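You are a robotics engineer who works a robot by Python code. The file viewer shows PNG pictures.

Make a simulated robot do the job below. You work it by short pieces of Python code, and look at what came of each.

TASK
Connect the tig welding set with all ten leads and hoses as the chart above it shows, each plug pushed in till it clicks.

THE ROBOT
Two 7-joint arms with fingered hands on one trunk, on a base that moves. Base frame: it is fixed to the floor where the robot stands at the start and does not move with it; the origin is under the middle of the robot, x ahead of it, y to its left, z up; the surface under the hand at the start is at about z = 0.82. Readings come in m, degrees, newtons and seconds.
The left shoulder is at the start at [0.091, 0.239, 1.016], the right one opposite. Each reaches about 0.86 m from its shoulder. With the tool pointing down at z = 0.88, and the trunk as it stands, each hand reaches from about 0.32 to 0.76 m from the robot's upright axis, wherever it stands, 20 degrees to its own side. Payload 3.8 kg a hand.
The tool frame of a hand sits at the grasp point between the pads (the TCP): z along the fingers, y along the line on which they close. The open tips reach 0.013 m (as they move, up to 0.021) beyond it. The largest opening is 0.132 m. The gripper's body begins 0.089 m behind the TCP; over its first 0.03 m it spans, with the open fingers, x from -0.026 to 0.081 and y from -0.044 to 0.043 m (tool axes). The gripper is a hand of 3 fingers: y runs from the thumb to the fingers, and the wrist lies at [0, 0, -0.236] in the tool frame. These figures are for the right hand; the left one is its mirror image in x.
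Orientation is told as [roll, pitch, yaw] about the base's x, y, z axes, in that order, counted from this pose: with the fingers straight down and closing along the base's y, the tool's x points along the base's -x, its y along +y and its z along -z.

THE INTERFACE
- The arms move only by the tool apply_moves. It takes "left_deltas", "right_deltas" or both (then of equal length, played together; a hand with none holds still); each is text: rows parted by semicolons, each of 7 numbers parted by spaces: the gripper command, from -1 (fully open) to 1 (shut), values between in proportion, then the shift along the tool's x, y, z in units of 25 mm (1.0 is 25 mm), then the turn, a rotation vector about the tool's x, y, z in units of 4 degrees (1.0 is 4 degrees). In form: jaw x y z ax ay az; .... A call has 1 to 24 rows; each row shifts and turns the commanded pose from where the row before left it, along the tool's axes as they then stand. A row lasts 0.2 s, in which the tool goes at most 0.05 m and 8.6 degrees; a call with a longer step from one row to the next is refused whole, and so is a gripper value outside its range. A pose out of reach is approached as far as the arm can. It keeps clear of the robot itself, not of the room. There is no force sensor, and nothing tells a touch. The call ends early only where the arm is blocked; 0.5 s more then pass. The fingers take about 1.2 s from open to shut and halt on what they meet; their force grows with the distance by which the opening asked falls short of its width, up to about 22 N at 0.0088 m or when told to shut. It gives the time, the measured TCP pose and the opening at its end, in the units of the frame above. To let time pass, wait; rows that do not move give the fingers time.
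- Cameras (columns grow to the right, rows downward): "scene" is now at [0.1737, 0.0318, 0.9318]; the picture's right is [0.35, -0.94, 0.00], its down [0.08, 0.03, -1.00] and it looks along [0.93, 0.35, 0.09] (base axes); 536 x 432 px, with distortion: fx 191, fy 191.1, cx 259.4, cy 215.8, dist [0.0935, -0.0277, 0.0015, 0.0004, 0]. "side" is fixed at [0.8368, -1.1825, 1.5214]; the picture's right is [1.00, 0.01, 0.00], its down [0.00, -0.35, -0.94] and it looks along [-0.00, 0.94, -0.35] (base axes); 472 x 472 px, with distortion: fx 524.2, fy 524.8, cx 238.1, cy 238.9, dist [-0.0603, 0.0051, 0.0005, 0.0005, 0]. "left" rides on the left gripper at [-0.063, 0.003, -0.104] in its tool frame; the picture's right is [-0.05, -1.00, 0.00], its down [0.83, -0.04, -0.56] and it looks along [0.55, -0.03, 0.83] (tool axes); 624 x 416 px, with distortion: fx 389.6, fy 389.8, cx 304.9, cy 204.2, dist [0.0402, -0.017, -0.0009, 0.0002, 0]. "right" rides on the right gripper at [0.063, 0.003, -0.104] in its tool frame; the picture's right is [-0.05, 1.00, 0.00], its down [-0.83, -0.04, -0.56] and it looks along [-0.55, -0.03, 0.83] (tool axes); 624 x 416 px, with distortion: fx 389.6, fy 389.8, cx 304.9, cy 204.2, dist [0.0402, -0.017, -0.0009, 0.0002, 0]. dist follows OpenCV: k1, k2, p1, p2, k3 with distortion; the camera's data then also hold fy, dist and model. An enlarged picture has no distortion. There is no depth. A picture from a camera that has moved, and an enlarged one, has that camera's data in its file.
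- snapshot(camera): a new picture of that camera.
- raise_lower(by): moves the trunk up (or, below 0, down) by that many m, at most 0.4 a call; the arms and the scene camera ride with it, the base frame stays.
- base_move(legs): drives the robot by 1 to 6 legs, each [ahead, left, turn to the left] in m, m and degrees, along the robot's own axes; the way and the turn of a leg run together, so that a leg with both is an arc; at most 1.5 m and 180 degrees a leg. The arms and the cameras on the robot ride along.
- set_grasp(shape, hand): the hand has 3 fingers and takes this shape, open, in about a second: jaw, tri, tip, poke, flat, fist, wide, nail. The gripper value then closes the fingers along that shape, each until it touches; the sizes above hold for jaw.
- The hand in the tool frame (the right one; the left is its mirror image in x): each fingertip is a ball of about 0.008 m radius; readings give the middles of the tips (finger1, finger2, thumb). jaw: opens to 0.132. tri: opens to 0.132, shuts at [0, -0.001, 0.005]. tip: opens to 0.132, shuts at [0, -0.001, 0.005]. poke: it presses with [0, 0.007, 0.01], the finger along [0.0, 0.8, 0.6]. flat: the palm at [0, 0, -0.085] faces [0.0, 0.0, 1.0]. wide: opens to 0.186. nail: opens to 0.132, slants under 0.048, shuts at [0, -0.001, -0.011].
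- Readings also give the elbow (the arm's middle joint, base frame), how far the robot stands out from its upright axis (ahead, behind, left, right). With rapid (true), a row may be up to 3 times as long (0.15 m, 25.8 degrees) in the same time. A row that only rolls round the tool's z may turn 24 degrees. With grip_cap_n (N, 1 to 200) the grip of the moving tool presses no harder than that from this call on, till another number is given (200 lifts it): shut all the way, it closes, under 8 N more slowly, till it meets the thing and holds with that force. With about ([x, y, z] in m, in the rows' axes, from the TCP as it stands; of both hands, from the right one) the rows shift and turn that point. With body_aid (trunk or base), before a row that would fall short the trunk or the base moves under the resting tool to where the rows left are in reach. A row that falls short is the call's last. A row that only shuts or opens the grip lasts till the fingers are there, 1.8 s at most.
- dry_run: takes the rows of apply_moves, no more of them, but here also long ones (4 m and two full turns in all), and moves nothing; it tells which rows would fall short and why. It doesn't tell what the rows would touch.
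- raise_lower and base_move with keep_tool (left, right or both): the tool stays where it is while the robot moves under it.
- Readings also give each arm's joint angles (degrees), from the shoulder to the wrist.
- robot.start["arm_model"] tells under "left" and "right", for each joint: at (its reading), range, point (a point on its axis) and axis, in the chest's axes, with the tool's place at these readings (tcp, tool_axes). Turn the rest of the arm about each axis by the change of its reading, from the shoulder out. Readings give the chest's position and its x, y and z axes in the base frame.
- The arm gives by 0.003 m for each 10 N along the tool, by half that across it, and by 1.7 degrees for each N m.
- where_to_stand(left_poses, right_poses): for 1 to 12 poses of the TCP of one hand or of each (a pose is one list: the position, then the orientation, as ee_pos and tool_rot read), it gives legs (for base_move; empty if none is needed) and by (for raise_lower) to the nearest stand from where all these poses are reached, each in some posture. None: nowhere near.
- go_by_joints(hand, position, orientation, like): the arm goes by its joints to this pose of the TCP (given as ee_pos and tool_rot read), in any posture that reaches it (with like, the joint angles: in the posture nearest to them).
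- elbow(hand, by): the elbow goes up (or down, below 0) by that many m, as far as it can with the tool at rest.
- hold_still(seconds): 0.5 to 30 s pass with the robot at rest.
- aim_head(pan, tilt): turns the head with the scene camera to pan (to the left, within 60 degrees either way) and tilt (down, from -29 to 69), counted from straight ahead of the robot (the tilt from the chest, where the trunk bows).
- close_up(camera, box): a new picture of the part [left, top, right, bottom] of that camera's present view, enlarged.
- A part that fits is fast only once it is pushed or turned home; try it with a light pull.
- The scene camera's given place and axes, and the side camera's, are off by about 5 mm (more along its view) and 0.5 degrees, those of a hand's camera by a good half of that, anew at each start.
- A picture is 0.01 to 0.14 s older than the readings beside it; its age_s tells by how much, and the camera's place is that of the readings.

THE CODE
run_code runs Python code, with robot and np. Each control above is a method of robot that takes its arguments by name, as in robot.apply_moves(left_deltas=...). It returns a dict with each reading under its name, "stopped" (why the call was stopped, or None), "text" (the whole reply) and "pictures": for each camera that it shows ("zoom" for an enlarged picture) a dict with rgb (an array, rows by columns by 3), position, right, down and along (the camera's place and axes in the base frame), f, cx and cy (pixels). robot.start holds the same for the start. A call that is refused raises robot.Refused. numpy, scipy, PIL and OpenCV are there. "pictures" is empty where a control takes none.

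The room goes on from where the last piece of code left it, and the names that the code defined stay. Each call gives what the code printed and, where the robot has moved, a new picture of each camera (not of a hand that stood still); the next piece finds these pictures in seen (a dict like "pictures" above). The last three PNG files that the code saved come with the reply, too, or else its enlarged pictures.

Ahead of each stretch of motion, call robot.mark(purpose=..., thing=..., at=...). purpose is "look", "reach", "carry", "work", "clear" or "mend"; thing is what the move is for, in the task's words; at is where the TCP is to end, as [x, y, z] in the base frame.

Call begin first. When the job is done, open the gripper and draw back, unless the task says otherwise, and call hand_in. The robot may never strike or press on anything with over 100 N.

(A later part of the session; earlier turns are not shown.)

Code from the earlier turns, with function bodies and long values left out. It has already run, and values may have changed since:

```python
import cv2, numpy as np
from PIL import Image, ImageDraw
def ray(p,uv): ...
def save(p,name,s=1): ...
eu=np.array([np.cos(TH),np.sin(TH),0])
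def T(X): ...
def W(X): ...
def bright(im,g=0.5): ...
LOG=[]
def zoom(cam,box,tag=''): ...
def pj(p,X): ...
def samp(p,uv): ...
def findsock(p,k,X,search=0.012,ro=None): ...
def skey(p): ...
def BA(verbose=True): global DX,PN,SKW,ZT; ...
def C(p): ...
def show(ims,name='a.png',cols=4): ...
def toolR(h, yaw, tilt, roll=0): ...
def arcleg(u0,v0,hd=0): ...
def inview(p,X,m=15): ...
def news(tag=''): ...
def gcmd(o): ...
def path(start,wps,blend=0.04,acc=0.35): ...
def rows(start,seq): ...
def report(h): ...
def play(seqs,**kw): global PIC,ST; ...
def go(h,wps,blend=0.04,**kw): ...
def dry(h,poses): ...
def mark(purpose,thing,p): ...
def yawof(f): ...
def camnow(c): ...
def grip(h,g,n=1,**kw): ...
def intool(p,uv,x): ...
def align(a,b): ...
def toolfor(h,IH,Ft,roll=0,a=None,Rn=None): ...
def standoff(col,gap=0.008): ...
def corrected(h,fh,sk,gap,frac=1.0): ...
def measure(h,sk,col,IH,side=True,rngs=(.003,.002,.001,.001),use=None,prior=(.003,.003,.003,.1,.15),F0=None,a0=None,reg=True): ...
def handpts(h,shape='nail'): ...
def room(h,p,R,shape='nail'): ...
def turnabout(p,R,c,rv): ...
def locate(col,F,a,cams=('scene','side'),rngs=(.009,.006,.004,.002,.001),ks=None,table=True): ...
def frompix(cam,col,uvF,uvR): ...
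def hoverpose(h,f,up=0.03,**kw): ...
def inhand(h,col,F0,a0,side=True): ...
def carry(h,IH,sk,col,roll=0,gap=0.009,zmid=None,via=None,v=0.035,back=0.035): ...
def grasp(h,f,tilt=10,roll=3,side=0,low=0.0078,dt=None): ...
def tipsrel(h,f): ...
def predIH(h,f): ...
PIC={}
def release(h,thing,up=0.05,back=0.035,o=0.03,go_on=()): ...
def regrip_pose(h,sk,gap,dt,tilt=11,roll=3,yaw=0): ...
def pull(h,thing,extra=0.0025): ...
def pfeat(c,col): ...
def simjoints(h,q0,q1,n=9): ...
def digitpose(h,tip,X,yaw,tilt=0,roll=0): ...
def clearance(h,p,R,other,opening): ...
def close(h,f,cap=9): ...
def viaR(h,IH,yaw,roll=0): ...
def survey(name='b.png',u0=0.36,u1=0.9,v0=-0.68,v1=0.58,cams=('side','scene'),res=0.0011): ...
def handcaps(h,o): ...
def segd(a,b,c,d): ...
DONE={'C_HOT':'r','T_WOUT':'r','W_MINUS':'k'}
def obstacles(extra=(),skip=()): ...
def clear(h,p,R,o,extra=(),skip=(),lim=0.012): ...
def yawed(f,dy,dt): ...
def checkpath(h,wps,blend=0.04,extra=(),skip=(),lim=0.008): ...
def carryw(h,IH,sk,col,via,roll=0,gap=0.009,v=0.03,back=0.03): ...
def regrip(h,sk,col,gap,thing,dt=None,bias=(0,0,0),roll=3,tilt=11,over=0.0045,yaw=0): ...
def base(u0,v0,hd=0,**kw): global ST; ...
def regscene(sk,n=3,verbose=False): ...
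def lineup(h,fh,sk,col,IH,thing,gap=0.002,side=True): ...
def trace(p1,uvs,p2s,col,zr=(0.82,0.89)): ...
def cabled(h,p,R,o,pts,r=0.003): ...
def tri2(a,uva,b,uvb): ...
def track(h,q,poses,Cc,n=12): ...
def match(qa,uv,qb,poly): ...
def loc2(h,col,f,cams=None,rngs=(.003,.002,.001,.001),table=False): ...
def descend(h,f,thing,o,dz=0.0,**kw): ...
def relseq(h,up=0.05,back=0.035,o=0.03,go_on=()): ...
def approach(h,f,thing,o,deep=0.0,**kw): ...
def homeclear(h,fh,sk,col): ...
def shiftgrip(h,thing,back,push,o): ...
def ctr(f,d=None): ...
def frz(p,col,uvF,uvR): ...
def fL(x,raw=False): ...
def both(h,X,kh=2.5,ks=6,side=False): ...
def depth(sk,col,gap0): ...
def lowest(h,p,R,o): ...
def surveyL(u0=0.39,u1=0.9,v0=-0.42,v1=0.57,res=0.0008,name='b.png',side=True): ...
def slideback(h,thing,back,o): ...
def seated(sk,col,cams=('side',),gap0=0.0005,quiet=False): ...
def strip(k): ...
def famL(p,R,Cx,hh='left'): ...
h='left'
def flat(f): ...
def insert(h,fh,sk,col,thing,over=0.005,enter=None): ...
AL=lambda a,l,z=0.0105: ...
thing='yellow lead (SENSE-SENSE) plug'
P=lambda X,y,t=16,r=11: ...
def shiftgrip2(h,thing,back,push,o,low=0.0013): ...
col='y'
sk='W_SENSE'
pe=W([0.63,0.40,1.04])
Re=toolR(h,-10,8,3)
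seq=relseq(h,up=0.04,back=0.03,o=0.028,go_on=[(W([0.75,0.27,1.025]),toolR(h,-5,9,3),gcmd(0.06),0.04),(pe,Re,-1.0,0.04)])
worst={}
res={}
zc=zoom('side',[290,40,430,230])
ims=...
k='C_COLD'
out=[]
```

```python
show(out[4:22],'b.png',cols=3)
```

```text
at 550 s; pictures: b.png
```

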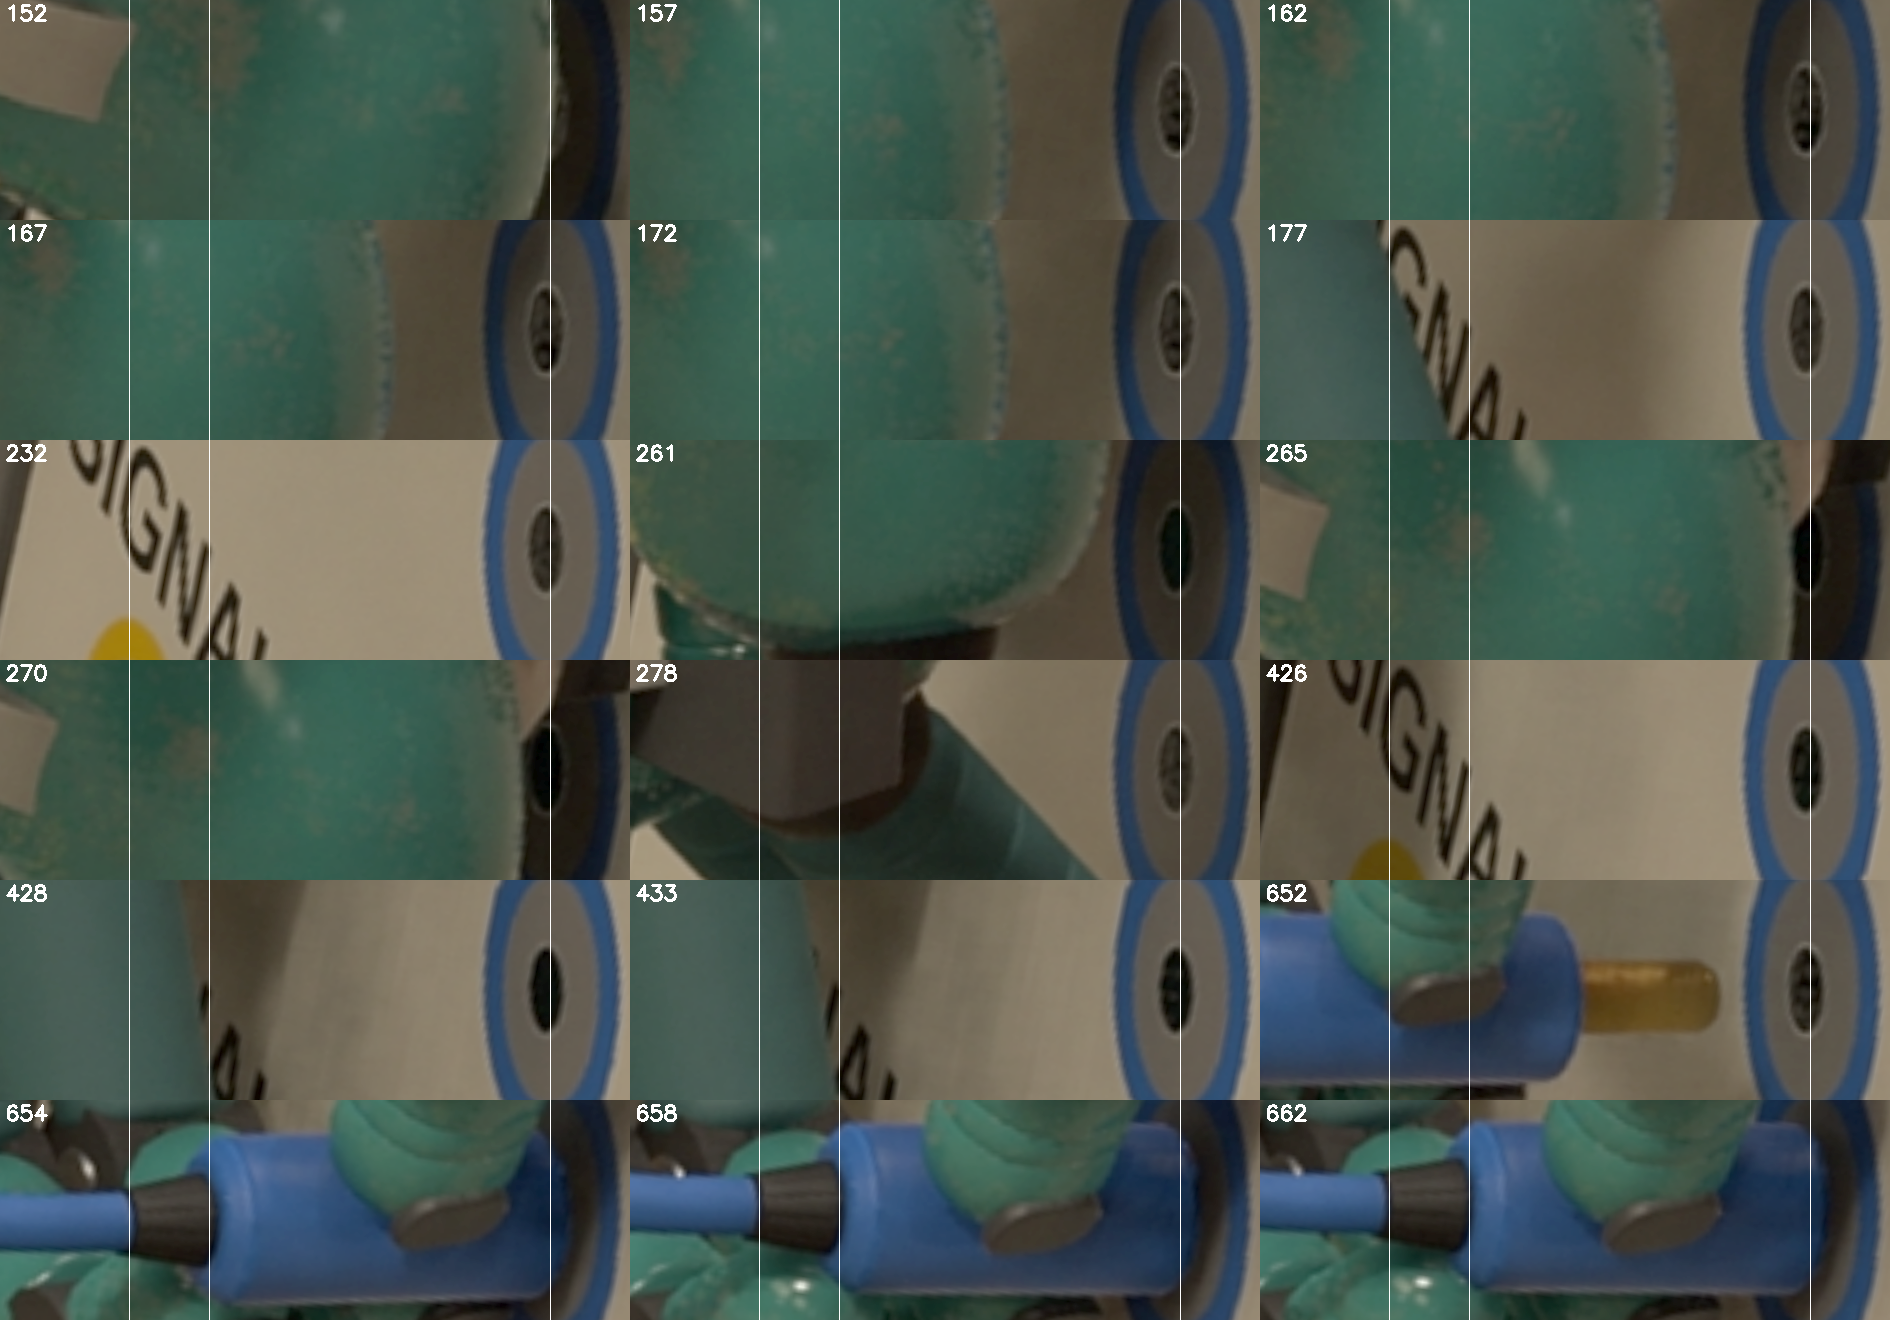

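```python
z1=zoom('scene',[320,55,536,200]);z2=zoom('side',[165,235,315,350]);z3=zoom('scene',[355,100,495,200]);z4=zoom('side',[172,265,252,345])
up=lambda q:np.array(Image.fromarray(bright(q['rgb'],0.8)).resize((int(q['rgb'].shape[1]*1.7),int(q['rgb'].shape[0]*1.7)),Image.LANCZOS))
show([up(z1),up(z2),up(z3),up(z4)],'a.png',cols=2)
```

```text
at 550 s; pictures: a.png
```

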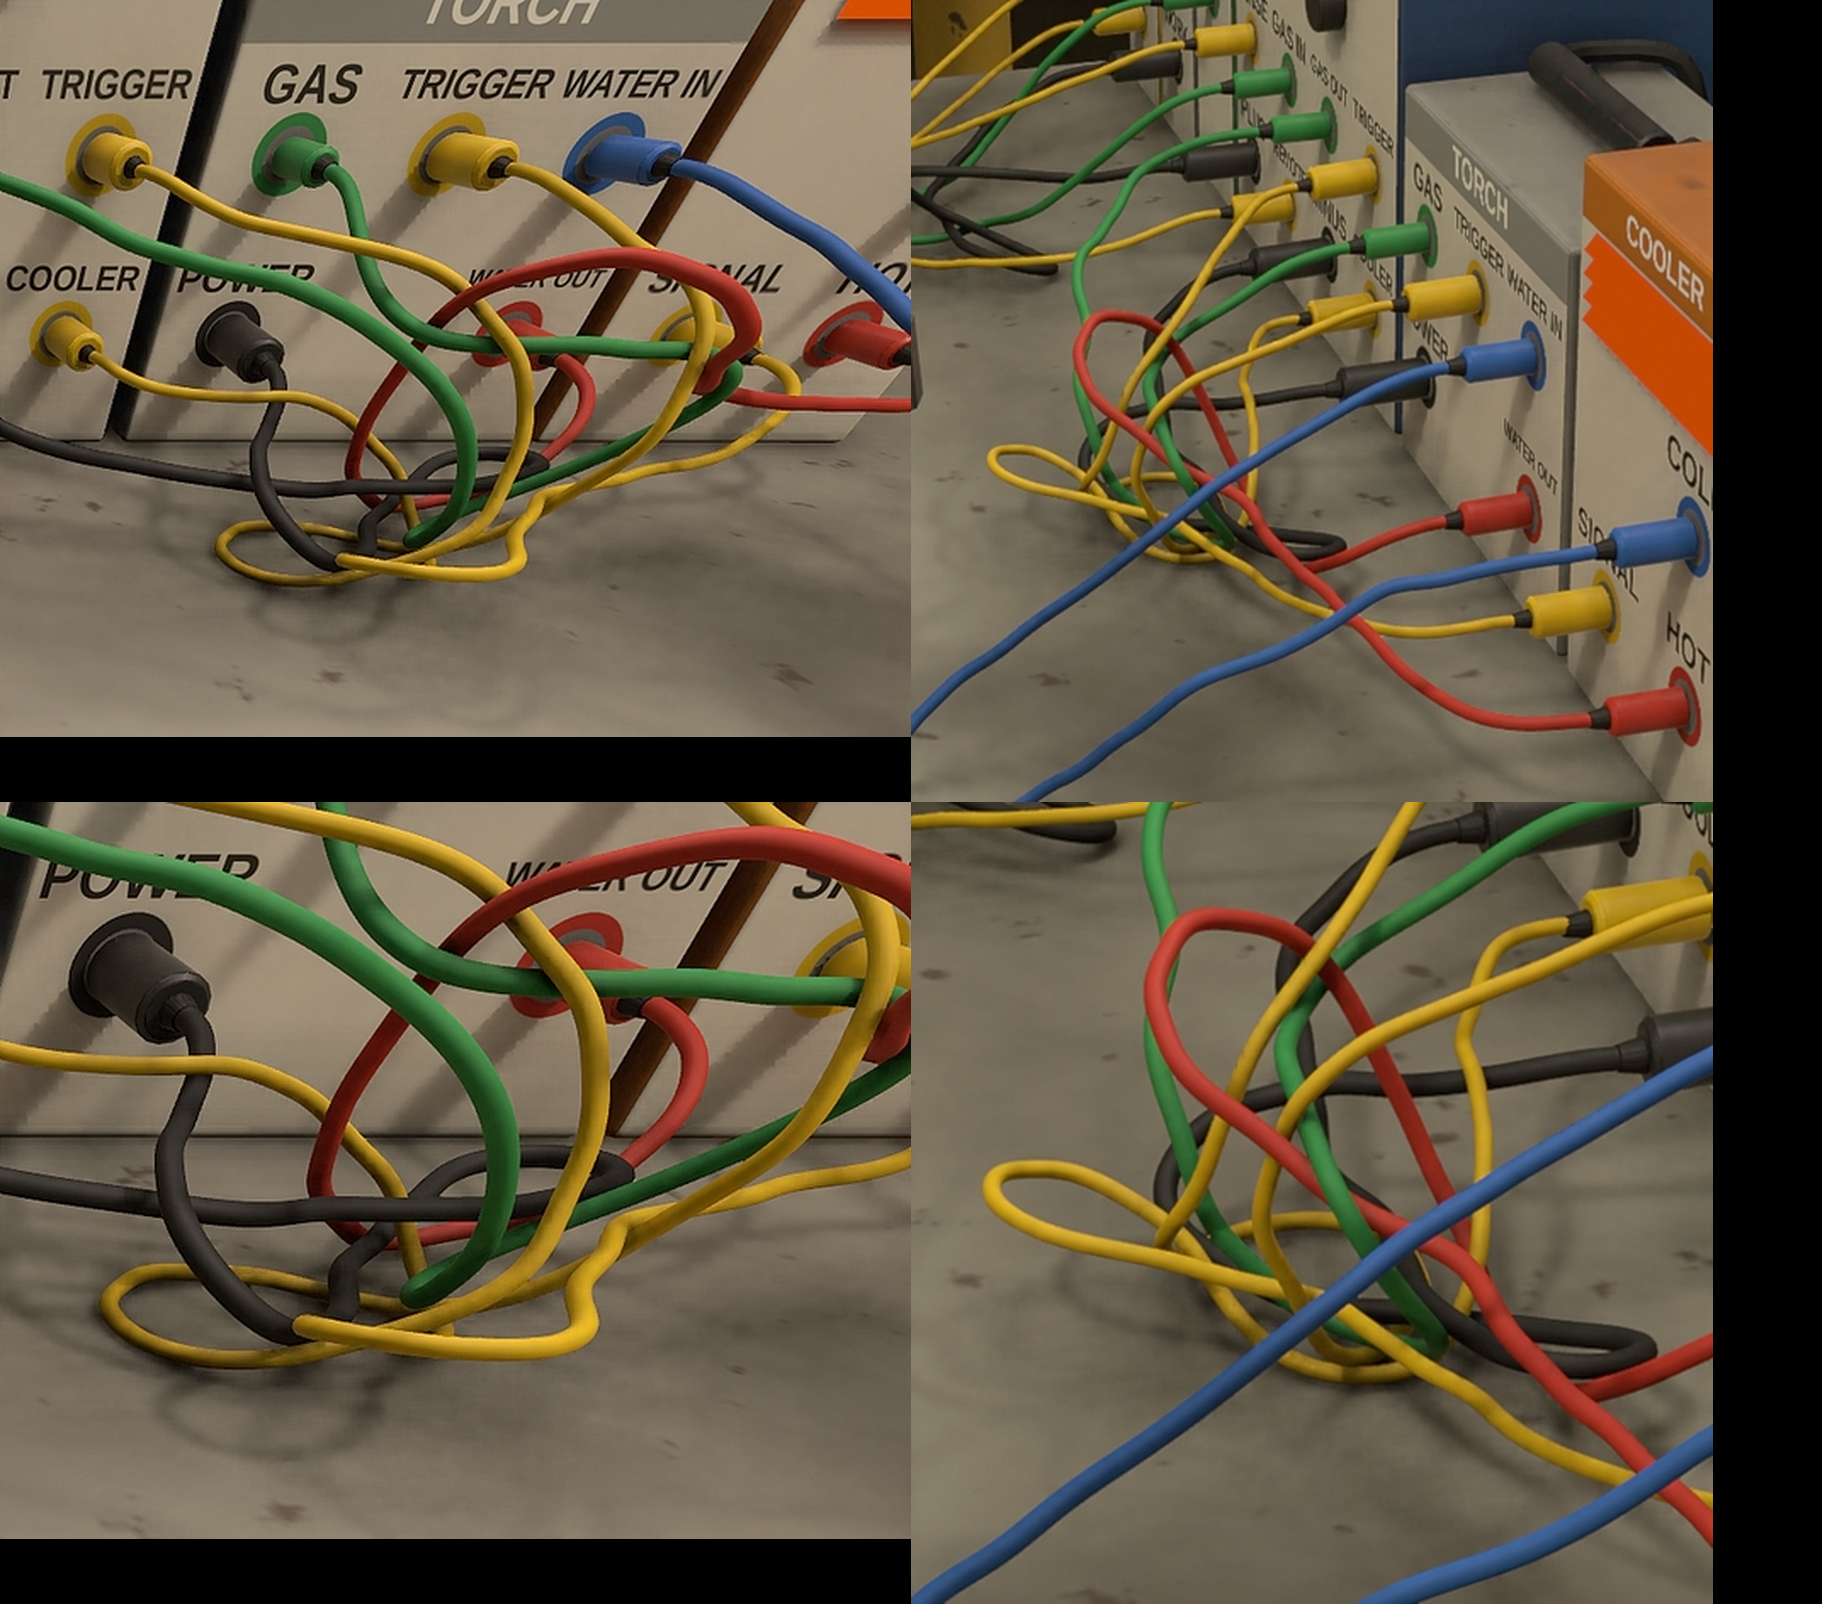

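Request:
hand_in()

```text
Handed in.
```

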